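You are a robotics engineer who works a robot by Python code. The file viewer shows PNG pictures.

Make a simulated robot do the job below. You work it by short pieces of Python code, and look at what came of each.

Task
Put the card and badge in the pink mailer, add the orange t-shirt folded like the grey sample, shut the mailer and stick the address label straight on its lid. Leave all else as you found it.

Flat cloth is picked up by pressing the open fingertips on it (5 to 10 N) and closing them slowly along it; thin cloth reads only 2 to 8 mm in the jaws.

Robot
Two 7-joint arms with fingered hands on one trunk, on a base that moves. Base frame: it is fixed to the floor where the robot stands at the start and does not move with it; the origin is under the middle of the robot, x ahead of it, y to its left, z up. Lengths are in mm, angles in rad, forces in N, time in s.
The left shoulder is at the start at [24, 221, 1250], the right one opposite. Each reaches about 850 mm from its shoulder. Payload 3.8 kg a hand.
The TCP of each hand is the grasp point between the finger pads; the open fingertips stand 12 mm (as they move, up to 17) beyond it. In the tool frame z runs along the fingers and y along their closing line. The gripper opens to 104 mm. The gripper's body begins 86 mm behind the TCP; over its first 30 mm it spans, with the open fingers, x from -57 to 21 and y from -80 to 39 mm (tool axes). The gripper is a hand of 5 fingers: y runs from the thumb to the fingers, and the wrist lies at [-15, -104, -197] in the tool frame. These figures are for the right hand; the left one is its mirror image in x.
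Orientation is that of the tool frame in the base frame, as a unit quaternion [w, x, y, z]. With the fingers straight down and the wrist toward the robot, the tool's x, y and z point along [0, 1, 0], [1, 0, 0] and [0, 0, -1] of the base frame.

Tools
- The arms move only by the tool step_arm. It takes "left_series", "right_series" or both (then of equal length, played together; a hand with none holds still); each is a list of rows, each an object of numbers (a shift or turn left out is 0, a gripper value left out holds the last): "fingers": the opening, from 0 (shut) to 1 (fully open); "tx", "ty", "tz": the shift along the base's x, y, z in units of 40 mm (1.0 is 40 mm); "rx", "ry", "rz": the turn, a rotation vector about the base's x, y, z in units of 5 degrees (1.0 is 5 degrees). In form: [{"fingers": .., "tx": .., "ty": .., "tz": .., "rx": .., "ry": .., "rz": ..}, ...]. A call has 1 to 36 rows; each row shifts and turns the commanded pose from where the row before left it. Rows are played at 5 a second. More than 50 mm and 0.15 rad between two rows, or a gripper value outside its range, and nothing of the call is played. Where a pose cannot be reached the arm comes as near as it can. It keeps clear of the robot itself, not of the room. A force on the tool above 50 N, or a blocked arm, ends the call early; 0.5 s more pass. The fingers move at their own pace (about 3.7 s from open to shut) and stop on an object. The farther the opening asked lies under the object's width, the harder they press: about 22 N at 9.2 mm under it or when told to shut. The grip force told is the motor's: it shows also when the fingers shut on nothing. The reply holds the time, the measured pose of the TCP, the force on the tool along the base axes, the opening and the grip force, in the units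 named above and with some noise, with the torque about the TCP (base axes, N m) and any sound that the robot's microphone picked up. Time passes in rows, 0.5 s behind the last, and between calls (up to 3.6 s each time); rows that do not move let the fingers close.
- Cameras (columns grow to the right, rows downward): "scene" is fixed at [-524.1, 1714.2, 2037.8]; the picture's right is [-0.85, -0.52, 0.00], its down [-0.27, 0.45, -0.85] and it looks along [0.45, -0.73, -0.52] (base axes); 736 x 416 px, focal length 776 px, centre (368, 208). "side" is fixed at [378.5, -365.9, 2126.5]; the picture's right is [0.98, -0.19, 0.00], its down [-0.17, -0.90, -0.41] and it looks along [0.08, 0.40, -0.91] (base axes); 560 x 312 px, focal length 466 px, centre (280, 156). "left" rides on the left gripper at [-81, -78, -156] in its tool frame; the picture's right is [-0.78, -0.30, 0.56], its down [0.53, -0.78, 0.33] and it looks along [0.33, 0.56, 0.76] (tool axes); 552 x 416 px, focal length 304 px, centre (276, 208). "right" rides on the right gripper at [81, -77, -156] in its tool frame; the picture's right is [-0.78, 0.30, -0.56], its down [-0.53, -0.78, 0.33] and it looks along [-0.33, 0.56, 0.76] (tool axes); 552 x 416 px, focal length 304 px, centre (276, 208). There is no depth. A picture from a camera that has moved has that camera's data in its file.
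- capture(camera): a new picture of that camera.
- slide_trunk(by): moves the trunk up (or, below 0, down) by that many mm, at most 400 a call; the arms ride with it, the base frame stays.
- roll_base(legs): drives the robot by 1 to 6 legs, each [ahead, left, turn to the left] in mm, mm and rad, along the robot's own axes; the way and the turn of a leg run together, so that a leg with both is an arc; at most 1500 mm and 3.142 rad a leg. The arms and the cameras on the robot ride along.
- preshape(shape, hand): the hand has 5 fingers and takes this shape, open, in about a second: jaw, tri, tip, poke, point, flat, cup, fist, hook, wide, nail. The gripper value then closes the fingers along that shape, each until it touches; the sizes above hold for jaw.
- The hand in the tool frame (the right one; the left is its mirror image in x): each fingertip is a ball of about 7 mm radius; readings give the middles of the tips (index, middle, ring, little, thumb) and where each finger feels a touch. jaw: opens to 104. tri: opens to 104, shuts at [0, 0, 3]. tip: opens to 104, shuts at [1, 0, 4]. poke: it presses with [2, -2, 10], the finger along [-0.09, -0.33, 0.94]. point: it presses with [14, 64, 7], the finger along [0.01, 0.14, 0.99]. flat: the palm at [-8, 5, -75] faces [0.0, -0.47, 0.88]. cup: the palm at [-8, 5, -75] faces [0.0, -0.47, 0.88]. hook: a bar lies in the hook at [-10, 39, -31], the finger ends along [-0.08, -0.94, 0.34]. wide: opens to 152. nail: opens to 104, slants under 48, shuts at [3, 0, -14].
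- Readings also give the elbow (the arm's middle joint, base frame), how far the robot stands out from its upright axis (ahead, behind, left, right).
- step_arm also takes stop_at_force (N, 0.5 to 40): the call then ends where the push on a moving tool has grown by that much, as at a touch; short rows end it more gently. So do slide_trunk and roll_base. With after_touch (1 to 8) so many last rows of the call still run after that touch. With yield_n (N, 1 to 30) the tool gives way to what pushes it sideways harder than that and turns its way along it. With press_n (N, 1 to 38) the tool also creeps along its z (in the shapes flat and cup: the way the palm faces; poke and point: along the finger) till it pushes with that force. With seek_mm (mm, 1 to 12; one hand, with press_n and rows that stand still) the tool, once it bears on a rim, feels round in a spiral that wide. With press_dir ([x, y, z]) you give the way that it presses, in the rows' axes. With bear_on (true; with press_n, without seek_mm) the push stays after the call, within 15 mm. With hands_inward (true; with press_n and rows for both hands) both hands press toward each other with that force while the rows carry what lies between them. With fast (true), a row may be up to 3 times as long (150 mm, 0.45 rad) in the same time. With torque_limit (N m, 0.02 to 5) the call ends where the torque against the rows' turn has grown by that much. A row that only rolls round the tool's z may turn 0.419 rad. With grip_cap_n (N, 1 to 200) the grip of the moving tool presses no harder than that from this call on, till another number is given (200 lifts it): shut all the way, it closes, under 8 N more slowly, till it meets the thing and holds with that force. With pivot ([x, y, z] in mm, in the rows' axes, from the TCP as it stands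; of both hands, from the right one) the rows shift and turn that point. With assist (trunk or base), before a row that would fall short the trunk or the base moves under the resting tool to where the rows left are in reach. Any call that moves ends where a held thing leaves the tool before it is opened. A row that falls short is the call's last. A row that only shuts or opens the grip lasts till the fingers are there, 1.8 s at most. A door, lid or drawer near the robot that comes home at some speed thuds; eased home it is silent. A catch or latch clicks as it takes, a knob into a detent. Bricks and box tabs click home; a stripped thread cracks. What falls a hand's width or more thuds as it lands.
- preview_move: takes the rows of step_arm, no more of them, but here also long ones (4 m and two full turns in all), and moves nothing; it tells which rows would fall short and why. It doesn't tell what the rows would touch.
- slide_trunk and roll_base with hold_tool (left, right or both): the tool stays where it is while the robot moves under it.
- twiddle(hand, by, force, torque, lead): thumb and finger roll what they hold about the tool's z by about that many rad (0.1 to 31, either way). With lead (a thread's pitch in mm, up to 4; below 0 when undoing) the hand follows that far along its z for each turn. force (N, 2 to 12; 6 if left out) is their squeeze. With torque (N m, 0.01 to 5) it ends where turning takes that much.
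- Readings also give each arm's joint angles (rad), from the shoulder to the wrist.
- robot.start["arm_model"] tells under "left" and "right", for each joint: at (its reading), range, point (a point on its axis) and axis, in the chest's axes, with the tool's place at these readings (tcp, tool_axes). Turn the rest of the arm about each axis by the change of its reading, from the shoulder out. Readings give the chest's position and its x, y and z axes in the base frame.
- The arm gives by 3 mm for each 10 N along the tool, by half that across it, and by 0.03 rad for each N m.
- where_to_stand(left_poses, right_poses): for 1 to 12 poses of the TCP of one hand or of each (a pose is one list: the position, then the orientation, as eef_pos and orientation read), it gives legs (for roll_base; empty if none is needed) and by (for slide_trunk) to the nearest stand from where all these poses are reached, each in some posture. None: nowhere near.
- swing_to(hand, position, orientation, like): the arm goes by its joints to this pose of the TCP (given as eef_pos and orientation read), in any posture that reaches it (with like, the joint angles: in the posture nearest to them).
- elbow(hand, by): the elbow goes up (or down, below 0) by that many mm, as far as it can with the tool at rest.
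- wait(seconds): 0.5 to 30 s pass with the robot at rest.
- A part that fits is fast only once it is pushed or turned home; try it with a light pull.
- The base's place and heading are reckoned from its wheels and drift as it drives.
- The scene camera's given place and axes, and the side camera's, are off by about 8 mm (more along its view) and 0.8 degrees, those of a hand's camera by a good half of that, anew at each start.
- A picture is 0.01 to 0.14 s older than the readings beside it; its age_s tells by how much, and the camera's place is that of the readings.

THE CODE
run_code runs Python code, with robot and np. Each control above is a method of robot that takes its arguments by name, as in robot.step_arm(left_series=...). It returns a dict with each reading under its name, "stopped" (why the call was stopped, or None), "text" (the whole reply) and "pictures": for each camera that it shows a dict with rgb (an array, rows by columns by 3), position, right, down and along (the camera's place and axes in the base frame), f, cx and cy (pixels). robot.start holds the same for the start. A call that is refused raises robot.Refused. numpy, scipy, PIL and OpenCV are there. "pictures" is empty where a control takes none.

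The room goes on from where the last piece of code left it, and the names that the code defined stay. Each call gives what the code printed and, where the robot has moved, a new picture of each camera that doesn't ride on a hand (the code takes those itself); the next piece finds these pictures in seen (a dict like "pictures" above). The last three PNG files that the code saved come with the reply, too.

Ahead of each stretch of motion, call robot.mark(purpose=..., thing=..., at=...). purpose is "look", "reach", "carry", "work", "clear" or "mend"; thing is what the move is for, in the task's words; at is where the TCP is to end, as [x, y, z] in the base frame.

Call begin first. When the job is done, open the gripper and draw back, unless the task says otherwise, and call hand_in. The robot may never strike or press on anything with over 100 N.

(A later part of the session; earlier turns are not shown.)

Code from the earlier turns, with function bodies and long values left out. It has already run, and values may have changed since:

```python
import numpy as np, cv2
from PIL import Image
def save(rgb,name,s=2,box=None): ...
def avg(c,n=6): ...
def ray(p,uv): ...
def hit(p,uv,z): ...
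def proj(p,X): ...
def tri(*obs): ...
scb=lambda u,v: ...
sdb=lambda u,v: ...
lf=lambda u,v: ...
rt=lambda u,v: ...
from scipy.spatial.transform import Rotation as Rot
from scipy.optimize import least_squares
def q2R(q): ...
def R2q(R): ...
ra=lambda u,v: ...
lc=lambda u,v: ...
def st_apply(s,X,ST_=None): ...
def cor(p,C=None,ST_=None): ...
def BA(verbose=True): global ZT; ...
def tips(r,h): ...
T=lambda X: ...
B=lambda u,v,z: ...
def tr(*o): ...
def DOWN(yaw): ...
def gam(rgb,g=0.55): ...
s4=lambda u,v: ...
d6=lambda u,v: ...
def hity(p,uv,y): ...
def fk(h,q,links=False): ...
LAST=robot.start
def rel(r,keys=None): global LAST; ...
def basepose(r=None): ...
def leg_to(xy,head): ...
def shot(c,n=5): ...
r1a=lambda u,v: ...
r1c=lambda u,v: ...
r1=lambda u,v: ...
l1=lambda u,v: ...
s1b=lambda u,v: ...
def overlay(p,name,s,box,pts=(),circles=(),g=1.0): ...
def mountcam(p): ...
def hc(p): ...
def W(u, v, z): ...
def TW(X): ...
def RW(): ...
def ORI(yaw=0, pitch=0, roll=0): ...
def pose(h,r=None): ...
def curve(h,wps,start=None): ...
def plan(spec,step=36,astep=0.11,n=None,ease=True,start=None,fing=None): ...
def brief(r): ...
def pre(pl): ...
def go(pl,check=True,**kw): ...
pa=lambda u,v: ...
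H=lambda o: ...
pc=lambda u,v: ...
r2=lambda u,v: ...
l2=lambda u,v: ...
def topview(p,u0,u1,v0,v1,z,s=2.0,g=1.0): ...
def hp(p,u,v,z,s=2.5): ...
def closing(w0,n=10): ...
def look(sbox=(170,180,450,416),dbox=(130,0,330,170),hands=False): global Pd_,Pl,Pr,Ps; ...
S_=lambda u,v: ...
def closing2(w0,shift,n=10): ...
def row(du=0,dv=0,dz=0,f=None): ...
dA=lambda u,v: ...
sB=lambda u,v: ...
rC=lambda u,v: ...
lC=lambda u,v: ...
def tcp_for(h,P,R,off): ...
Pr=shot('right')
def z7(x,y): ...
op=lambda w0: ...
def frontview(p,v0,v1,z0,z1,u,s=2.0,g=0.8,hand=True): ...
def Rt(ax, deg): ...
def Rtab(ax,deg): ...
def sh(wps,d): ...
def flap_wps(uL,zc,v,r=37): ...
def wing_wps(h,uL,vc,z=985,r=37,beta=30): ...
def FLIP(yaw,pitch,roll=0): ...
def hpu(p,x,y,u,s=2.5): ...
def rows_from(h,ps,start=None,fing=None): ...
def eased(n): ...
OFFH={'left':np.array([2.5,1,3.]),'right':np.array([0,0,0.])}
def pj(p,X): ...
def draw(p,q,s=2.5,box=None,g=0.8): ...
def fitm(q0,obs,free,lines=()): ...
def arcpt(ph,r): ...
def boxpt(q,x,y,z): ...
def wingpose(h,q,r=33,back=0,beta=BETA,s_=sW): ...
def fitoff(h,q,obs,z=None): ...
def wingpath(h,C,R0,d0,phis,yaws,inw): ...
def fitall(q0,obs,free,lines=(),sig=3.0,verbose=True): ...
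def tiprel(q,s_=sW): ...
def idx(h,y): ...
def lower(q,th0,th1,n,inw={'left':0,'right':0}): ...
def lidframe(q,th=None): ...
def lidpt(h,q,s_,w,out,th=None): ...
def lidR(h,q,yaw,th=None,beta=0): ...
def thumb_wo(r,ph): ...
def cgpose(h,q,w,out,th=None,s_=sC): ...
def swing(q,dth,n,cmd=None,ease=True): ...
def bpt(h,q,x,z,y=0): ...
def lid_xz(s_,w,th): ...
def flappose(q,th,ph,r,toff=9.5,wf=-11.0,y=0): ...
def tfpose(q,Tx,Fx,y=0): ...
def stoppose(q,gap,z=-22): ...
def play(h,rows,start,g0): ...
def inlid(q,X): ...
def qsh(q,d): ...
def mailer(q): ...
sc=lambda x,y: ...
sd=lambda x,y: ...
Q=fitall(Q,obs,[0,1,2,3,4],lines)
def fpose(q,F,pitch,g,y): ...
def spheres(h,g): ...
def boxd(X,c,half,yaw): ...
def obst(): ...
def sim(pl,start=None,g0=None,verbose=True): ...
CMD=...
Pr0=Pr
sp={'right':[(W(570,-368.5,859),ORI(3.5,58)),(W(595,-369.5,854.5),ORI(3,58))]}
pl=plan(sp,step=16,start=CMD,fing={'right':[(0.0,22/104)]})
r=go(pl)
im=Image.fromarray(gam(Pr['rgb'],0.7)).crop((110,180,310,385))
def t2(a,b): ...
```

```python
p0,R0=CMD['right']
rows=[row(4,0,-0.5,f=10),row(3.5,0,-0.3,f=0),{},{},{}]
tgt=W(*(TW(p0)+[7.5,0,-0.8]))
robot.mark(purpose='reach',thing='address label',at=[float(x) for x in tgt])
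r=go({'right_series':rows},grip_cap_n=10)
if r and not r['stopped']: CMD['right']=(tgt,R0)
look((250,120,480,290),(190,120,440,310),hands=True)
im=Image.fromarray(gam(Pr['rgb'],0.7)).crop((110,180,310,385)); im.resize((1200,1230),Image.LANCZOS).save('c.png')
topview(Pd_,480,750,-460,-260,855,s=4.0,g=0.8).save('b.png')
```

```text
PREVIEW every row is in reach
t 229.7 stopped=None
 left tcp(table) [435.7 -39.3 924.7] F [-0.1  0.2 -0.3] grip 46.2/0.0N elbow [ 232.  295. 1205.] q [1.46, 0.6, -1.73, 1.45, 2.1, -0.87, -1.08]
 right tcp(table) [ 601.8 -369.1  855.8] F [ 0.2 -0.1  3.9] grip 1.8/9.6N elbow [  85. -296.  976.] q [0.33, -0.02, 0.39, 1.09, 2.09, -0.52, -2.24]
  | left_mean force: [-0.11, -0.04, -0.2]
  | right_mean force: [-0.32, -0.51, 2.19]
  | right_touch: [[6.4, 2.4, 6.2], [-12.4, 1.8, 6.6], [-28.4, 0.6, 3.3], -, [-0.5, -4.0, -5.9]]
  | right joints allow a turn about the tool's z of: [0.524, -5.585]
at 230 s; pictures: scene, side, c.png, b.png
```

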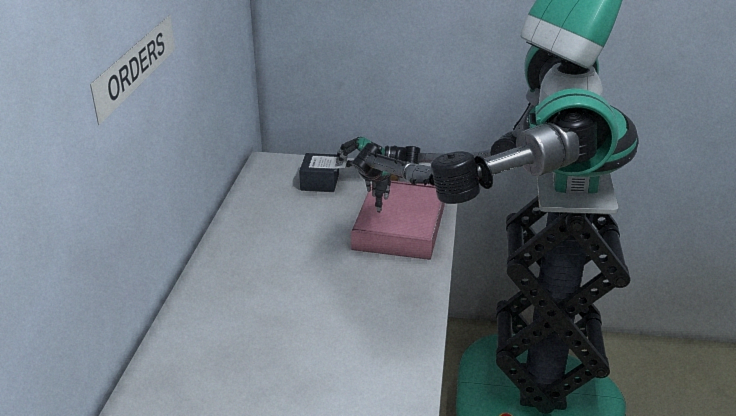

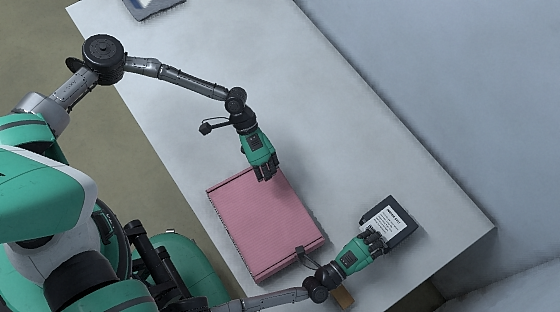

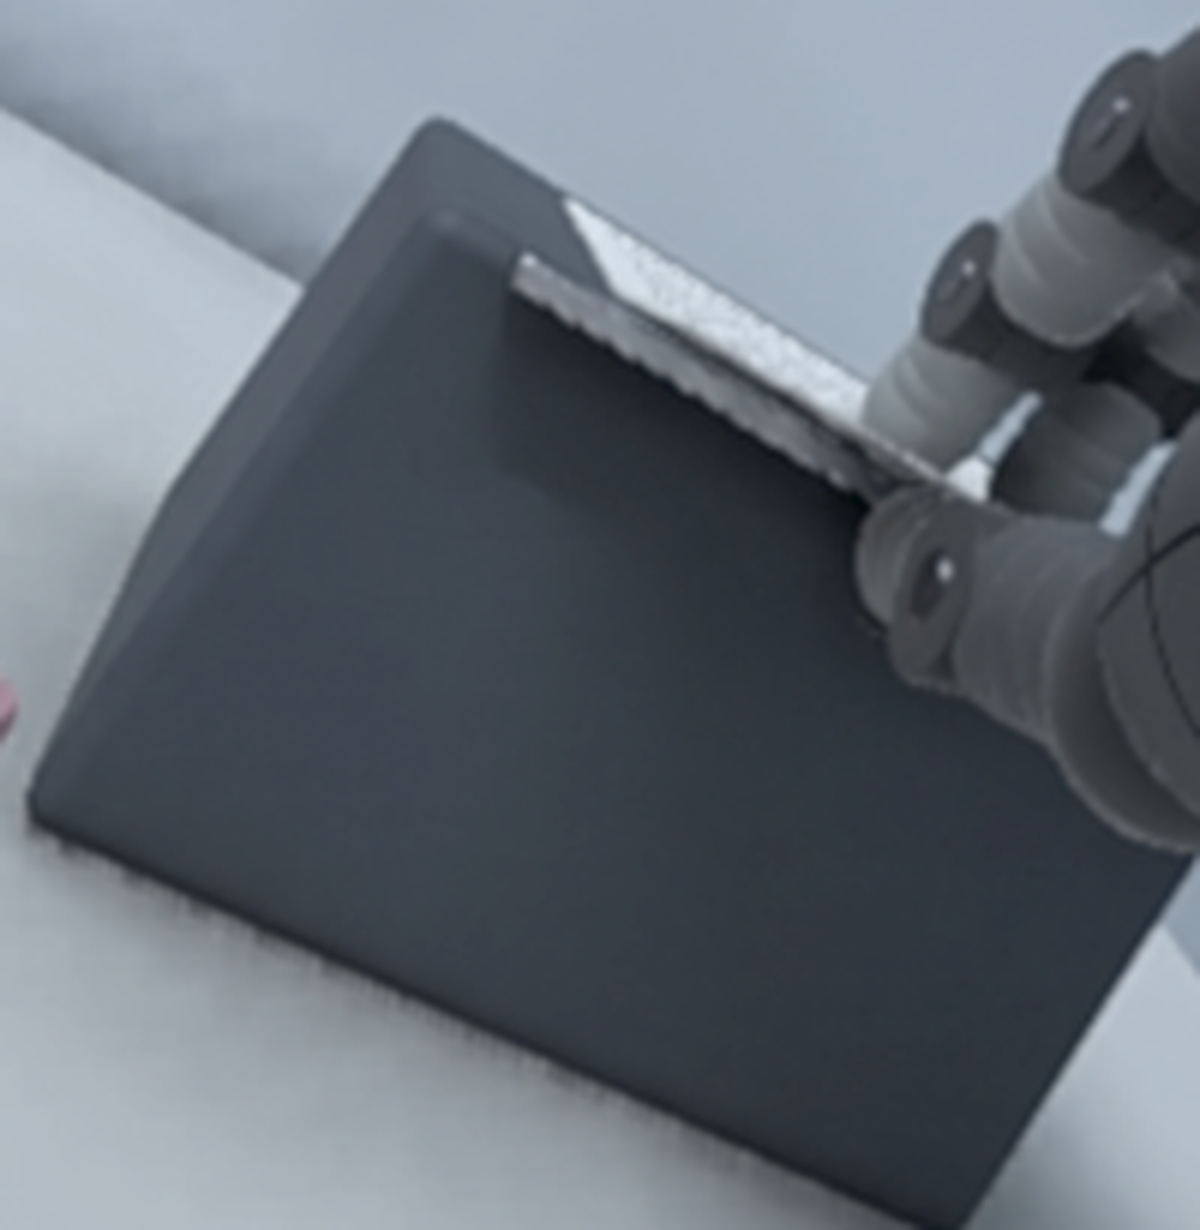

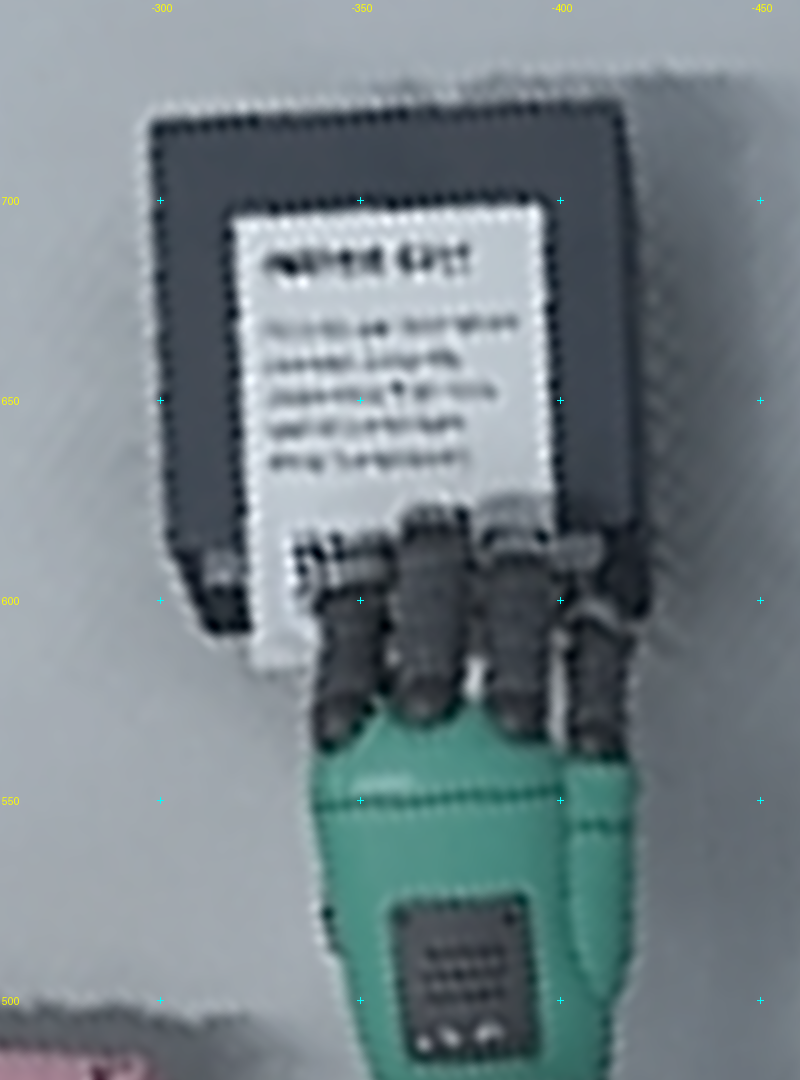

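```python
p0,R0=CMD['right']
sp={'right':[(W(604,-369.3,872),R0),(W(611,-369,892),R0),(W(621,-368.5,912),R0),(W(628,-368.2,930),R0)]}
pl=plan(sp,step=10,start=CMD)
robot.mark(purpose='work',thing='address label',at=[float(x) for x in sp['right'][-1][0]])
r=go(pl,stop_at_force=9)
if r and not r['stopped']: CMD['right']=sp['right'][-1]
look((250,120,480,290),(190,120,440,310),hands=True)
im=Image.fromarray(gam(Pr['rgb'],0.7)).crop((110,180,330,416)); im.resize((1100,1180),Image.LANCZOS).save('c.png')
im=Image.fromarray(gam(Ps['rgb'],0.8)).crop((290,115,390,200)).resize((1000,850),Image.LANCZOS); im2=topview(Pd_,520,750,-460,-260,880,s=3.7,g=0.8)
o=Image.new('RGB',(1000+im2.width,850)); o.paste(im,(0,0)); o.paste(im2,(1000,0)); o.save('a.png')
```

```text
PREVIEW every row is in reach
t 233.4 stopped=None
 left tcp(table) [435.9 -39.5 924.6] F [-0.3 -0.5 -0.4] grip 46.2/0.0N elbow [ 232.  295. 1205.] q [1.46, 0.6, -1.73, 1.45, 2.1, -0.87, -1.08]
 right tcp(table) [ 627.6 -367.4  930.1] F [ 0.5 -0.   0. ] grip 0.0/10.7N elbow [  85. -329.  979.] q [0.32, 0.12, 0.17, 1.28, 1.99, -0.26, -1.91]
  | right_touch: [[5.7, 1.1, 1.6], [-11.0, 0.0, 3.0], -, -, [0.6, 0.3, 3.4]]
  | right joints allow a turn about the tool's z of: [0.698, -5.411]
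at 233 s; pictures: scene, side, b.png, c.png, a.png
```

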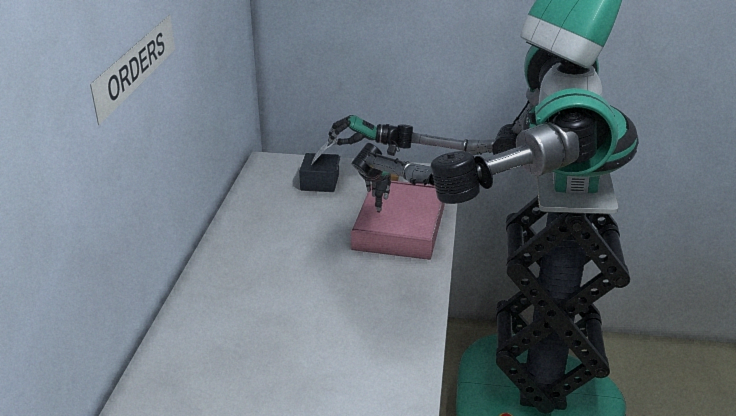

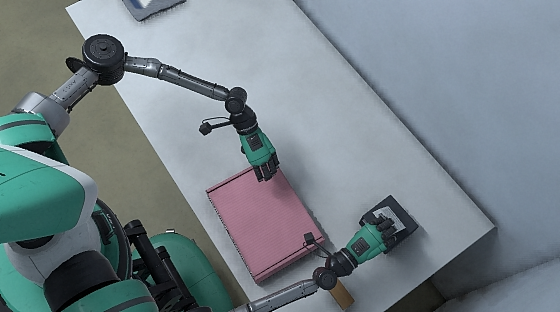

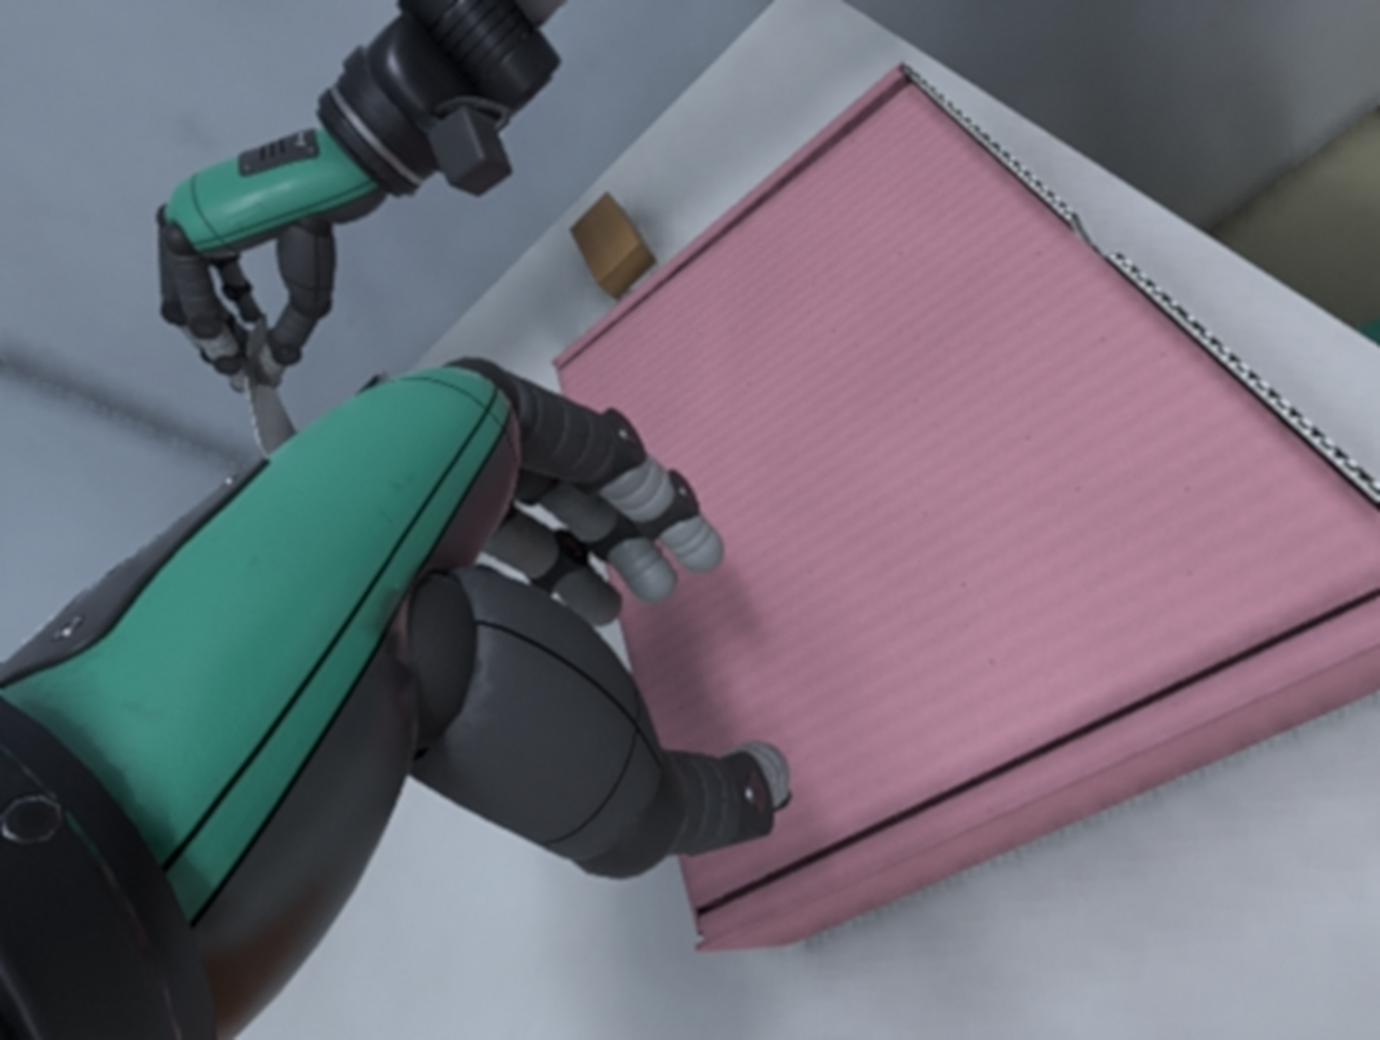

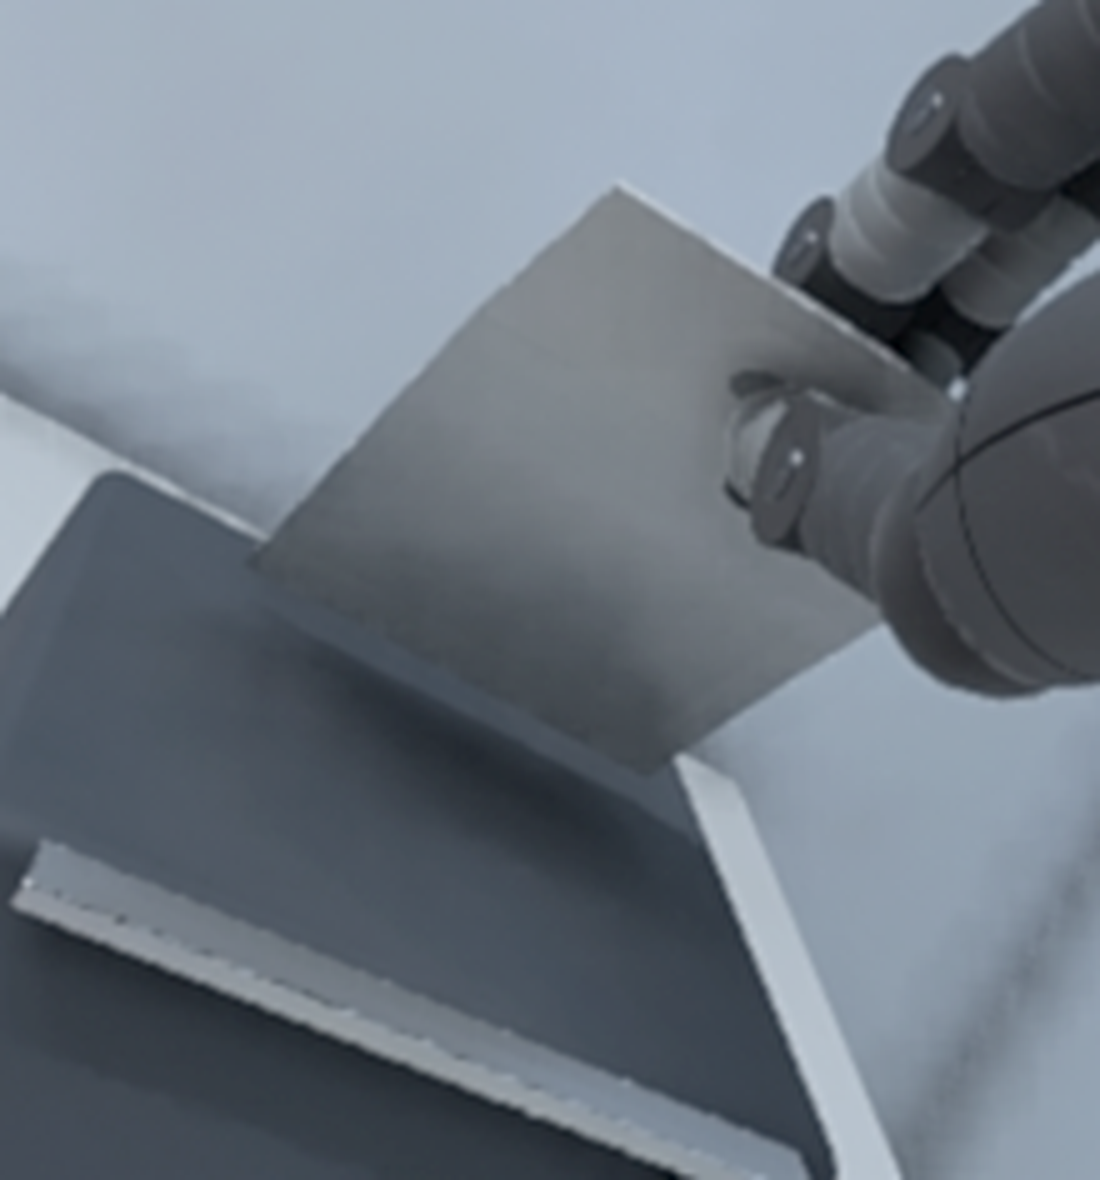

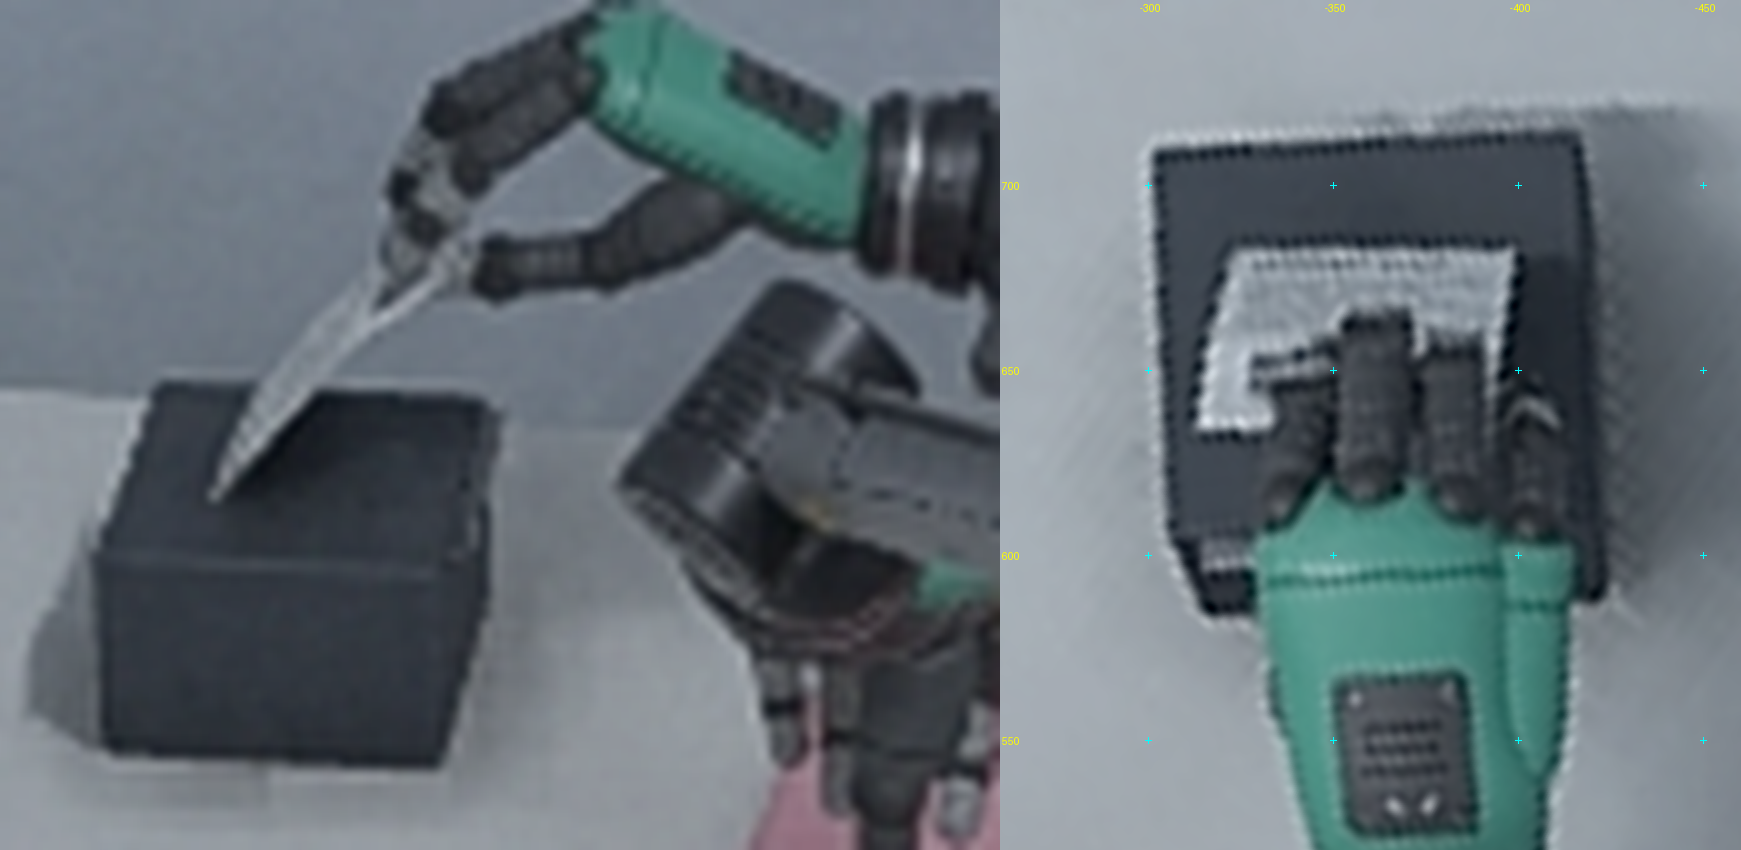

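```python
Pr1,Pd1,Ps1=Pr,Pd_,Ps; H1=pose('right')
def labpts(x,Lw=(114,76),ss=None):
    # tool frame. x: a(pinch from near edge), b(lateral), psi, rho, alpha, kappa(total droop), y0
    a,b,psi,rho,al,ka,y0=x[:7]; L,Wd=Lw
    Rl=Rot.from_euler('x',al,degrees=True).as_matrix()@Rot.from_euler('z',rho,degrees=True).as_matrix()@Rot.from_euler('y',psi,degrees=True).as_matrix()
    s=np.linspace(0,L,39); ang=np.radians(ka)*(1-np.clip(1-np.maximum(s-30,0)/(L-30),0,1)**2)
    ds=L/38; am=(ang[1:]+ang[:-1])/2; z=np.r_[0,np.cumsum(np.cos(am))*ds]-a; y=-np.r_[0,np.cumsum(np.sin(am))*ds]
    e=lambda sg:(np.c_[np.full_like(z,b+sg*Wd/2),y,z]@Rl.T+[0,y0,3])
    return e(1),e(-1)
def pjt(p,H,Xt,off):
    X=H[0]+Xt@H[1].T
    if p['cam']=='right': q=hc(p); return np.array([proj(q,x) for x in X])
    Xw=np.array([TW(x) for x in X])-off
    return np.array([pj(p,x)[0] for x in Xw])
def sidepx(u,v,z,p): return pj(p,np.array([u,v,z],float))[0]
tv=lambda x,y:(750-y/3.7,-260-(x-1000)/3.7,880)
obsR={'NL':(110+618/5,180+186/5),'FL':(110+251/5,180+566/5),'FR':(110+648/5,180+778/5)}
lnR=[('R',(110+885/5,180+622/5)),('L',(110+480/5,180+312/5)),('N',(110+945/5,180+395/5))]
obsD={k:sidepx(*tv(*xy),Pd1) for k,xy in {'FL':(1235,249),'FR':(1519,248),'NL':(1197,432)}.items()}
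obsS={'FL':(290+21.3,115+50.2)}
def dline(P,q):
    d=P[1:]-P[:-1]; t=np.clip(((q-P[:-1])*d).sum(1)/(d*d).sum(1),0,1); e=q-(P[:-1]+d*t[:,None]); i=np.argmin((e*e).sum(1)); return np.cross(d[i],e[i])/np.linalg.norm(d[i])
def res(x):
    Lf,Rt_=labpts(x,(x[10],x[11])); off=x[7:10]; r=[]
    for p,ob,w in((Pr1,obsR,1.5),(Pd1,obsD,2.0),(Ps1,obsS,1.0)):
        l=pjt(p,H1,Lf,off); rr=pjt(p,H1,Rt_,off); C={'NL':l[0],'FL':l[-1],'NR':rr[0],'FR':rr[-1]}
        for k,uv in ob.items(): r+=list((C[k]-uv)*w)
        if p is Pr1:
            for k,uv in lnR: r.append(w*dline({'L':l,'R':rr,'N':np.array([l[0],rr[0]])}[k],np.array(uv)))
    return np.r_[r,(off-[1,-7,0])/3,x[6]/0.7,(x[10]-114)/1.5,(x[11]-76.5)/1.0,x[3]/4]
sol=least_squares(res,[16,0,0,0,10,10,0,0,-7,0,114,76]); XL=sol.x; print(XL.round(1)); print(sol.fun.round(1))
J=sol.jac; print('sd',np.sqrt(np.diag(np.linalg.inv(J.T@J))).round(1))
Lf,Rt_=labpts(XL,XL[10:12])
for n,x in(('NL',Lf[0]),('NR',Rt_[0]),('FL',Lf[-1]),('FR',Rt_[-1])): print(n,'tool',x.round(1),'table',TW(H1[0]+H1[1]@x))
```

```text
[ 19.   -1.   -2.2   2.4   7.6  14.4  -0.3   2.9  -8.   -2.  115.1  76.4]
[ 0.2 -0.5 -0.8 -0.1  0.9 -0.4 -0.3  0.5 -0.6  0.3  0.7 -0.8  0.   0.7 -0.4 -0.7  0.6  0.6 -0.3 -0.7 -0.5  0.7 -0.1  0.6]
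sd [1.2 0.5 0.3 0.4 1.6 2.9 0.6 1.5 0.8 2.1 1.1 0.6]
NL tool [ 37.8   3.6 -14.2] table [ 615.5 -330.2  940.7]
NR tool [-38.5   0.8 -17.5] table [ 615.3 -406.6  940.1]
FL tool [ 34.1 -25.6  96.5] table [ 693.5 -329.6  856.9]
FR tool [-42.2 -28.3  93.2] table [ 693.4 -406.1  856.2]
at 233 s; pictures: none, as the robot has not moved
```

```python
for pit in(50,56,62):
    sp={'right':[(W(590,-345,950),ORI(2,58)),(W(460,-220,945),ORI(0,(58+pit)/2)),(W(385,-146,930),ORI(-1.2,pit)),(W(350,-143,872),ORI(-1.2,pit))]}
    pl=plan(sp,step=36,start=CMD)
    print(pit,len(pl['right_series'])); print(robot.preview_move(**pl)['text'][:900])
print(TW(LAST['chest position']),LAST['stands out'],LAST['trunk travel left (down, up)'])
```

```text
50 13
every row is in reach
right fingertips at the last pose, as now bent (base frame): [[375.0, 25.0, 873.0], [381.0, 12.0, 873.0], [383.0, -6.0, 875.0], [381.0, -24.0, 881.0], [369.0, 18.0, 866.0]]
56 13
every row is in reach
right fingertips at the last pose, as now bent (base frame): [[375.0, 25.0, 874.0], [381.0, 12.0, 874.0], [383.0, -6.0, 875.0], [380.0, -25.0, 880.0], [370.0, 18.0, 866.0]]
62 13
every row is in reach
right fingertips at the last pose, as now bent (base frame): [[375.0, 25.0, 874.0], [381.0, 12.0, 874.0], [382.0, -6.0, 875.0], [379.0, -25.0, 879.0], [371.0, 18.0, 866.0]]
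[ -60.5  -67.8 1251.4] [690.0, 350.0, 430.0, 380.0] [-323.0, 134.0]
at 233 s; pictures: scene, side
```

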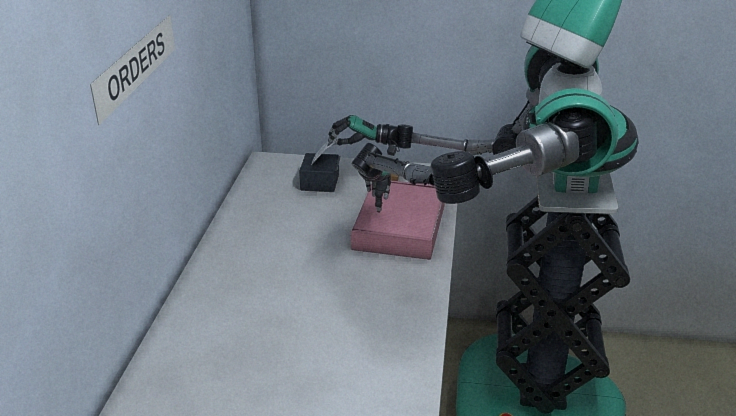

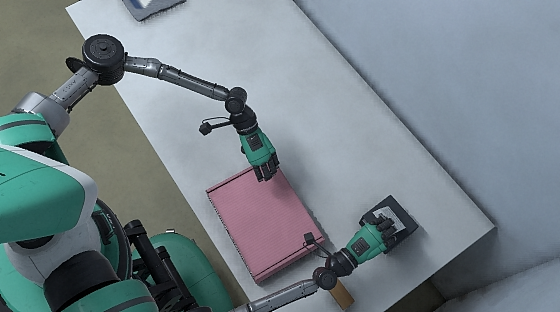

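```python
OFFH['right']=np.array([1,-3,-2.0])
sp={'right':[(W(603,-352,946),ORI(2.5,61)),(W(490,-245,945),ORI(0.5,67)),(W(395,-160,931),ORI(-1.0,70)),(W(367,-142,916),ORI(-1.2,70))]}
pl=plan(sp,step=32,start=CMD)
sim(pl,start=CMD)
tail=plan({'right':sp['right']+[(W(352,-141,885),ORI(-1.2,66)),(W(350,-141,871),ORI(-1.2,62)),(W(300,-140,880),ORI(-1.2,60))]},step=36,start=CMD); ok=pre(tail)
if ok:
    robot.mark(purpose='carry',thing='address label',at=[float(x) for x in sp['right'][-1][0]])
    r=go(pl)
    if r and not r['stopped']: CMD['right']=sp['right'][-1]
    look((250,120,480,290),(190,120,440,310),hands=True)
    topview(Pd_,250,530,-320,40,845,s=3.5,g=0.8).save('a.png')
```

```text
0 | l [436.0, -40.0, 925.0] g 46 mailer 63(#12) | r [617.0, -362.0, 939.0] g  0 printer 64(#13) | hh 169
 1 | l [436.0, -40.0, 925.0] g 46 mailer 63(#12) | r [596.0, -347.0, 946.0] g  0 printer 78(#12) | hh 155
 2 | l [436.0, -40.0, 925.0] g 46 mailer 63(#12) | r [573.0, -327.0, 946.0] g  0 mailer 67(#17) | hh 137
 3 | l [436.0, -40.0, 925.0] g 46 mailer 63(#12) | r [551.0, -306.0, 946.0] g  0 mailer 53(#17) | hh 121
 4 | l [436.0, -40.0, 925.0] g 46 mailer 63(#12) | r [529.0, -284.0, 946.0] g  0 mailer 43(#17) | hh 110
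 5 | l [436.0, -40.0, 925.0] g 46 mailer 63(#12) | r [508.0, -262.0, 945.0] g  0 mailer 39(#17) | hh 106
 6 | l [436.0, -40.0, 925.0] g 46 mailer 63(#12) | r [486.0, -241.0, 945.0] g  0 mailer 35(#17) | hh 109
 7 | l [436.0, -40.0, 925.0] g 46 mailer 63(#12) | r [463.0, -220.0, 943.0] g  0 mailer 35(#17) | hh 109
 8 | l [436.0, -40.0, 925.0] g 46 mailer 63(#12) | r [441.0, -199.0, 941.0] g  0 mailer 40(#17) | hh 88
 9 | l [436.0, -40.0, 925.0] g 46 mailer 63(#12) | r [419.0, -179.0, 937.0] g  0 mailer 51(#17) | hh 69
10 | l [436.0, -40.0, 925.0] g 46 mailer 63(#12) | r [395.0, -160.0, 931.0] g  0 mailer 46(#14) | hh 55
11 | l [436.0, -40.0, 925.0] g 46 mailer 63(#12) | r [376.0, -148.0, 922.0] g  0 mailer 37(#14) | hh 54
12 | l [436.0, -40.0, 925.0] g 46 mailer 63(#12) | r [367.0, -142.0, 916.0] g  0 mailer 31(#14) | hh 57
PREVIEW right hand would fall short: row 6, 7, 8, 9, 10, 11 (row 6: the arm would meet the robot's body; short by 21.0 mm and 0.017 rad; another posture of the arm reaches the last pose; with assist the robot looks for a place from which the rows are in reach)
at 233 s; pictures: scene, side
```

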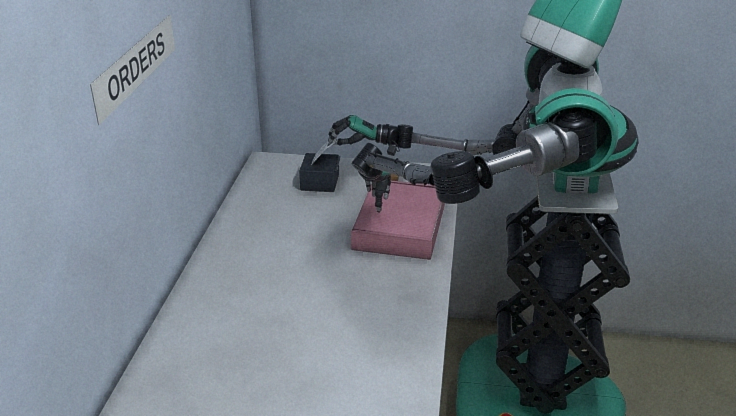

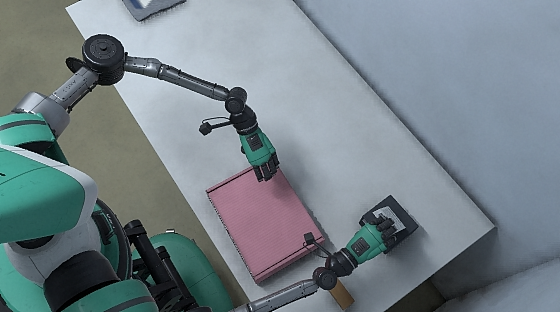

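```python
def variant(pit,pit2,wd):
    u0={70:367,66:371,64:373,62:375,60:377,58:380,54:384}[pit]; z0={70:916,66:921,64:923,62:925,60:927,58:929,54:933}[pit]
    a=[(W(603,-352,948),ORI(2.5,58+(pit-58)*.3)),(W(490,-245,950),ORI(0.5,58+(pit-58)*.8)),(W(400,-160,z0+14),ORI(-1.0,pit)),(W(u0,-142,z0),ORI(-1.2,pit))]
    p1=plan({'right':a},step=32,start=CMD)
    p2=plan({'right':[(W(354,-141,890),ORI(-1.2,(pit+pit2)/2)),(W(350,-141,871),ORI(-1.2,pit2))]},step=16,start={'right':a[-1]})
    p3=plan({'right':wd},step=20,start={'right':(W(350,-141,871),ORI(-1.2,pit2))})
    rows=p1['right_series']+p2['right_series']+p3['right_series']
    print(pit,pit2,[len(p['right_series']) for p in(p1,p2,p3)],robot.preview_move(right_series=rows)['text'].split('\n')[0][:260])
    return a,p1
for pit,pit2 in((66,62),(64,62),(62,62),(62,56),(58,56),(54,50)):
    variant(pit,pit2,[(W(325,-141,874),ORI(-1.2,pit2-3)),(W(310,-175,905),ORI(5,pit2-18)),(W(330,-260,940),ORI(15,pit2-30))])
```

```text
66 62 [13, 5, 11] right hand would fall short: row 7, 8, 9, 10, 11, 12, 13 (row 7: the arm would meet the robot's body; short by 21.0 mm and 0.0 rad; another posture of the arm reaches the last pose; with assist the robot looks for a place from which the rows are in reach)
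64 62 [13, 6, 11] right hand would fall short: row 7, 8, 9, 10, 11, 12, 13 (row 7: the arm would meet the robot's body; short by 15.0 mm and 0.0 rad; another posture of the arm reaches the last pose; with assist the robot looks for a place from which the rows are in reach)
62 62 [13, 6, 11] right hand would fall short: row 7, 8, 9, 10, 11, 12, 13, 17 (row 7: the arm would meet the robot's body; short by 5.0 mm and 0.0 rad; another posture of the arm reaches the last pose; with assist the robot looks for a place from which the rows are in reach)
62 56 [13, 6, 11] right hand would fall short: row 7, 8, 9, 10, 11, 12, 13, 27 (row 7: the arm would meet the robot's body; short by 5.0 mm and 0.0 rad; another posture of the arm reaches the last pose; with assist the robot looks for a place from which the rows are in reach)
58 56 [13, 6, 11] every row is in reach
54 50 [13, 6, 11] right hand would fall short: row 27, 30 (row 27: joint 4, 5 at its end (1 is at the shoulder); short by 10.0 mm and 0.035 rad; another posture of the arm reaches the last pose; with assist the robot looks for a place from which the rows are in reach)
at 233 s; pictures: scene, side
```

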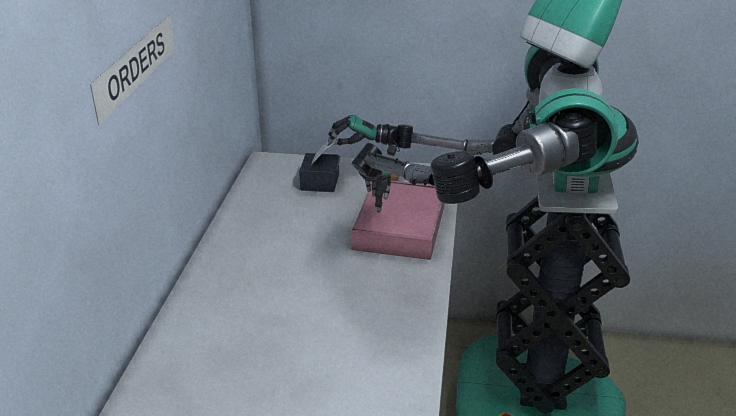

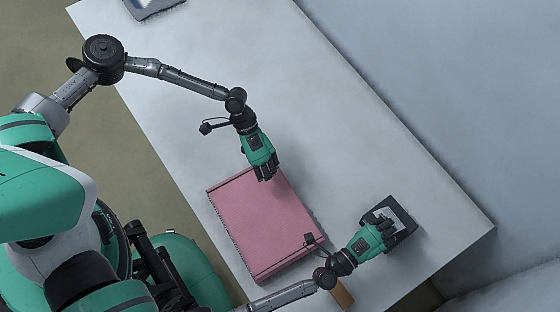

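```python
a=[(W(606,-354,948),ORI(2.5,58)),(W(500,-250,952),ORI(0.5,57)),(W(408,-162,943),ORI(-1.0,57.5)),(W(380,-142,929),ORI(-1.2,58))]
pl=plan({'right':a},step=30,start=CMD)
p2=plan({'right':[(W(360,-141,898),ORI(-1.2,58)),(W(353,-141,868),ORI(-1.2,58)),(W(325,-141,872),ORI(-1.2,55))]},step=14,start={'right':a[-1]})
sim(pl,start=CMD)
if pre({'right_series':pl['right_series']+p2['right_series']}):
    robot.mark(purpose='carry',thing='address label',at=[float(x) for x in a[-1][0]])
    r=go(pl)
    if r and not r['stopped']: CMD['right']=a[-1]
    look((250,120,480,290),(190,120,440,310),hands=True)
    topview(Pd_,250,530,-320,40,845,s=3.5,g=0.8).save('a.png')
```

```text
0 | l [436.0, -40.0, 925.0] g 46 mailer 63(#12) | r [618.0, -362.0, 940.0] g  0 printer 66(#13) | hh 170
 1 | l [436.0, -40.0, 925.0] g 46 mailer 63(#12) | r [599.0, -348.0, 949.0] g  0 printer 80(#12) | hh 157
 2 | l [436.0, -40.0, 925.0] g 46 mailer 63(#12) | r [576.0, -328.0, 950.0] g  0 printer 86(#12) | hh 139
 3 | l [436.0, -40.0, 925.0] g 46 mailer 63(#12) | r [555.0, -307.0, 951.0] g  0 mailer 84(#13) | hh 123
 4 | l [436.0, -40.0, 925.0] g 46 mailer 63(#12) | r [535.0, -286.0, 952.0] g  0 mailer 81(#17) | hh 112
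 5 | l [436.0, -40.0, 925.0] g 46 mailer 63(#12) | r [514.0, -264.0, 952.0] g  0 mailer 81(#17) | hh 106
 6 | l [436.0, -40.0, 925.0] g 46 mailer 63(#12) | r [493.0, -243.0, 952.0] g  0 mailer 81(#17) | hh 107
 7 | l [436.0, -40.0, 925.0] g 46 mailer 63(#12) | r [472.0, -222.0, 951.0] g  0 mailer 81(#13) | hh 110
 8 | l [436.0, -40.0, 925.0] g 46 mailer 63(#12) | r [451.0, -201.0, 949.0] g  0 mailer 79(#13) | hh 89
 9 | l [436.0, -40.0, 925.0] g 46 mailer 63(#12) | r [429.0, -180.0, 947.0] g  0 mailer 77(#13) | hh 70
10 | l [436.0, -40.0, 925.0] g 46 mailer 63(#12) | r [407.0, -161.0, 943.0] g  0 mailer 73(#13) | hh 53
11 | l [436.0, -40.0, 925.0] g 46 mailer 63(#12) | r [389.0, -148.0, 934.0] g  0 mailer 64(#13) | hh 46
12 | l [436.0, -40.0, 925.0] g 46 mailer 63(#12) | r [380.0, -142.0, 929.0] g  0 mailer 59(#13) | hh 46
PREVIEW every row is in reach
PREVIEW every row is in reach
t 236.5 stopped=None
 left tcp(table) [436.  -39.3 924.5] F [ 0.1 -0.4 -0.3] grip 46.2/0.1N elbow [ 232.  295. 1205.] q [1.46, 0.6, -1.73, 1.44, 2.1, -0.87, -1.08]
 right tcp(table) [ 378.6 -141.3  929.3] F [ 0.8 -0.2  0.2] grip 0.0/10.3N elbow [-115. -338.  977.] q [-0.37, 0.22, -0.56, 2.04, 1.38, 0.62, -1.46]
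  | right_touch: [[5.9, 0.3, 3.4], [-11.7, -0.7, 2.4], -, -, [-0.2, -1.1, 3.3]]
  | right joints allow a turn about the tool's z of: [0.349, -1.396]
at 236 s; pictures: scene, side, b.png, c.png, a.png
```

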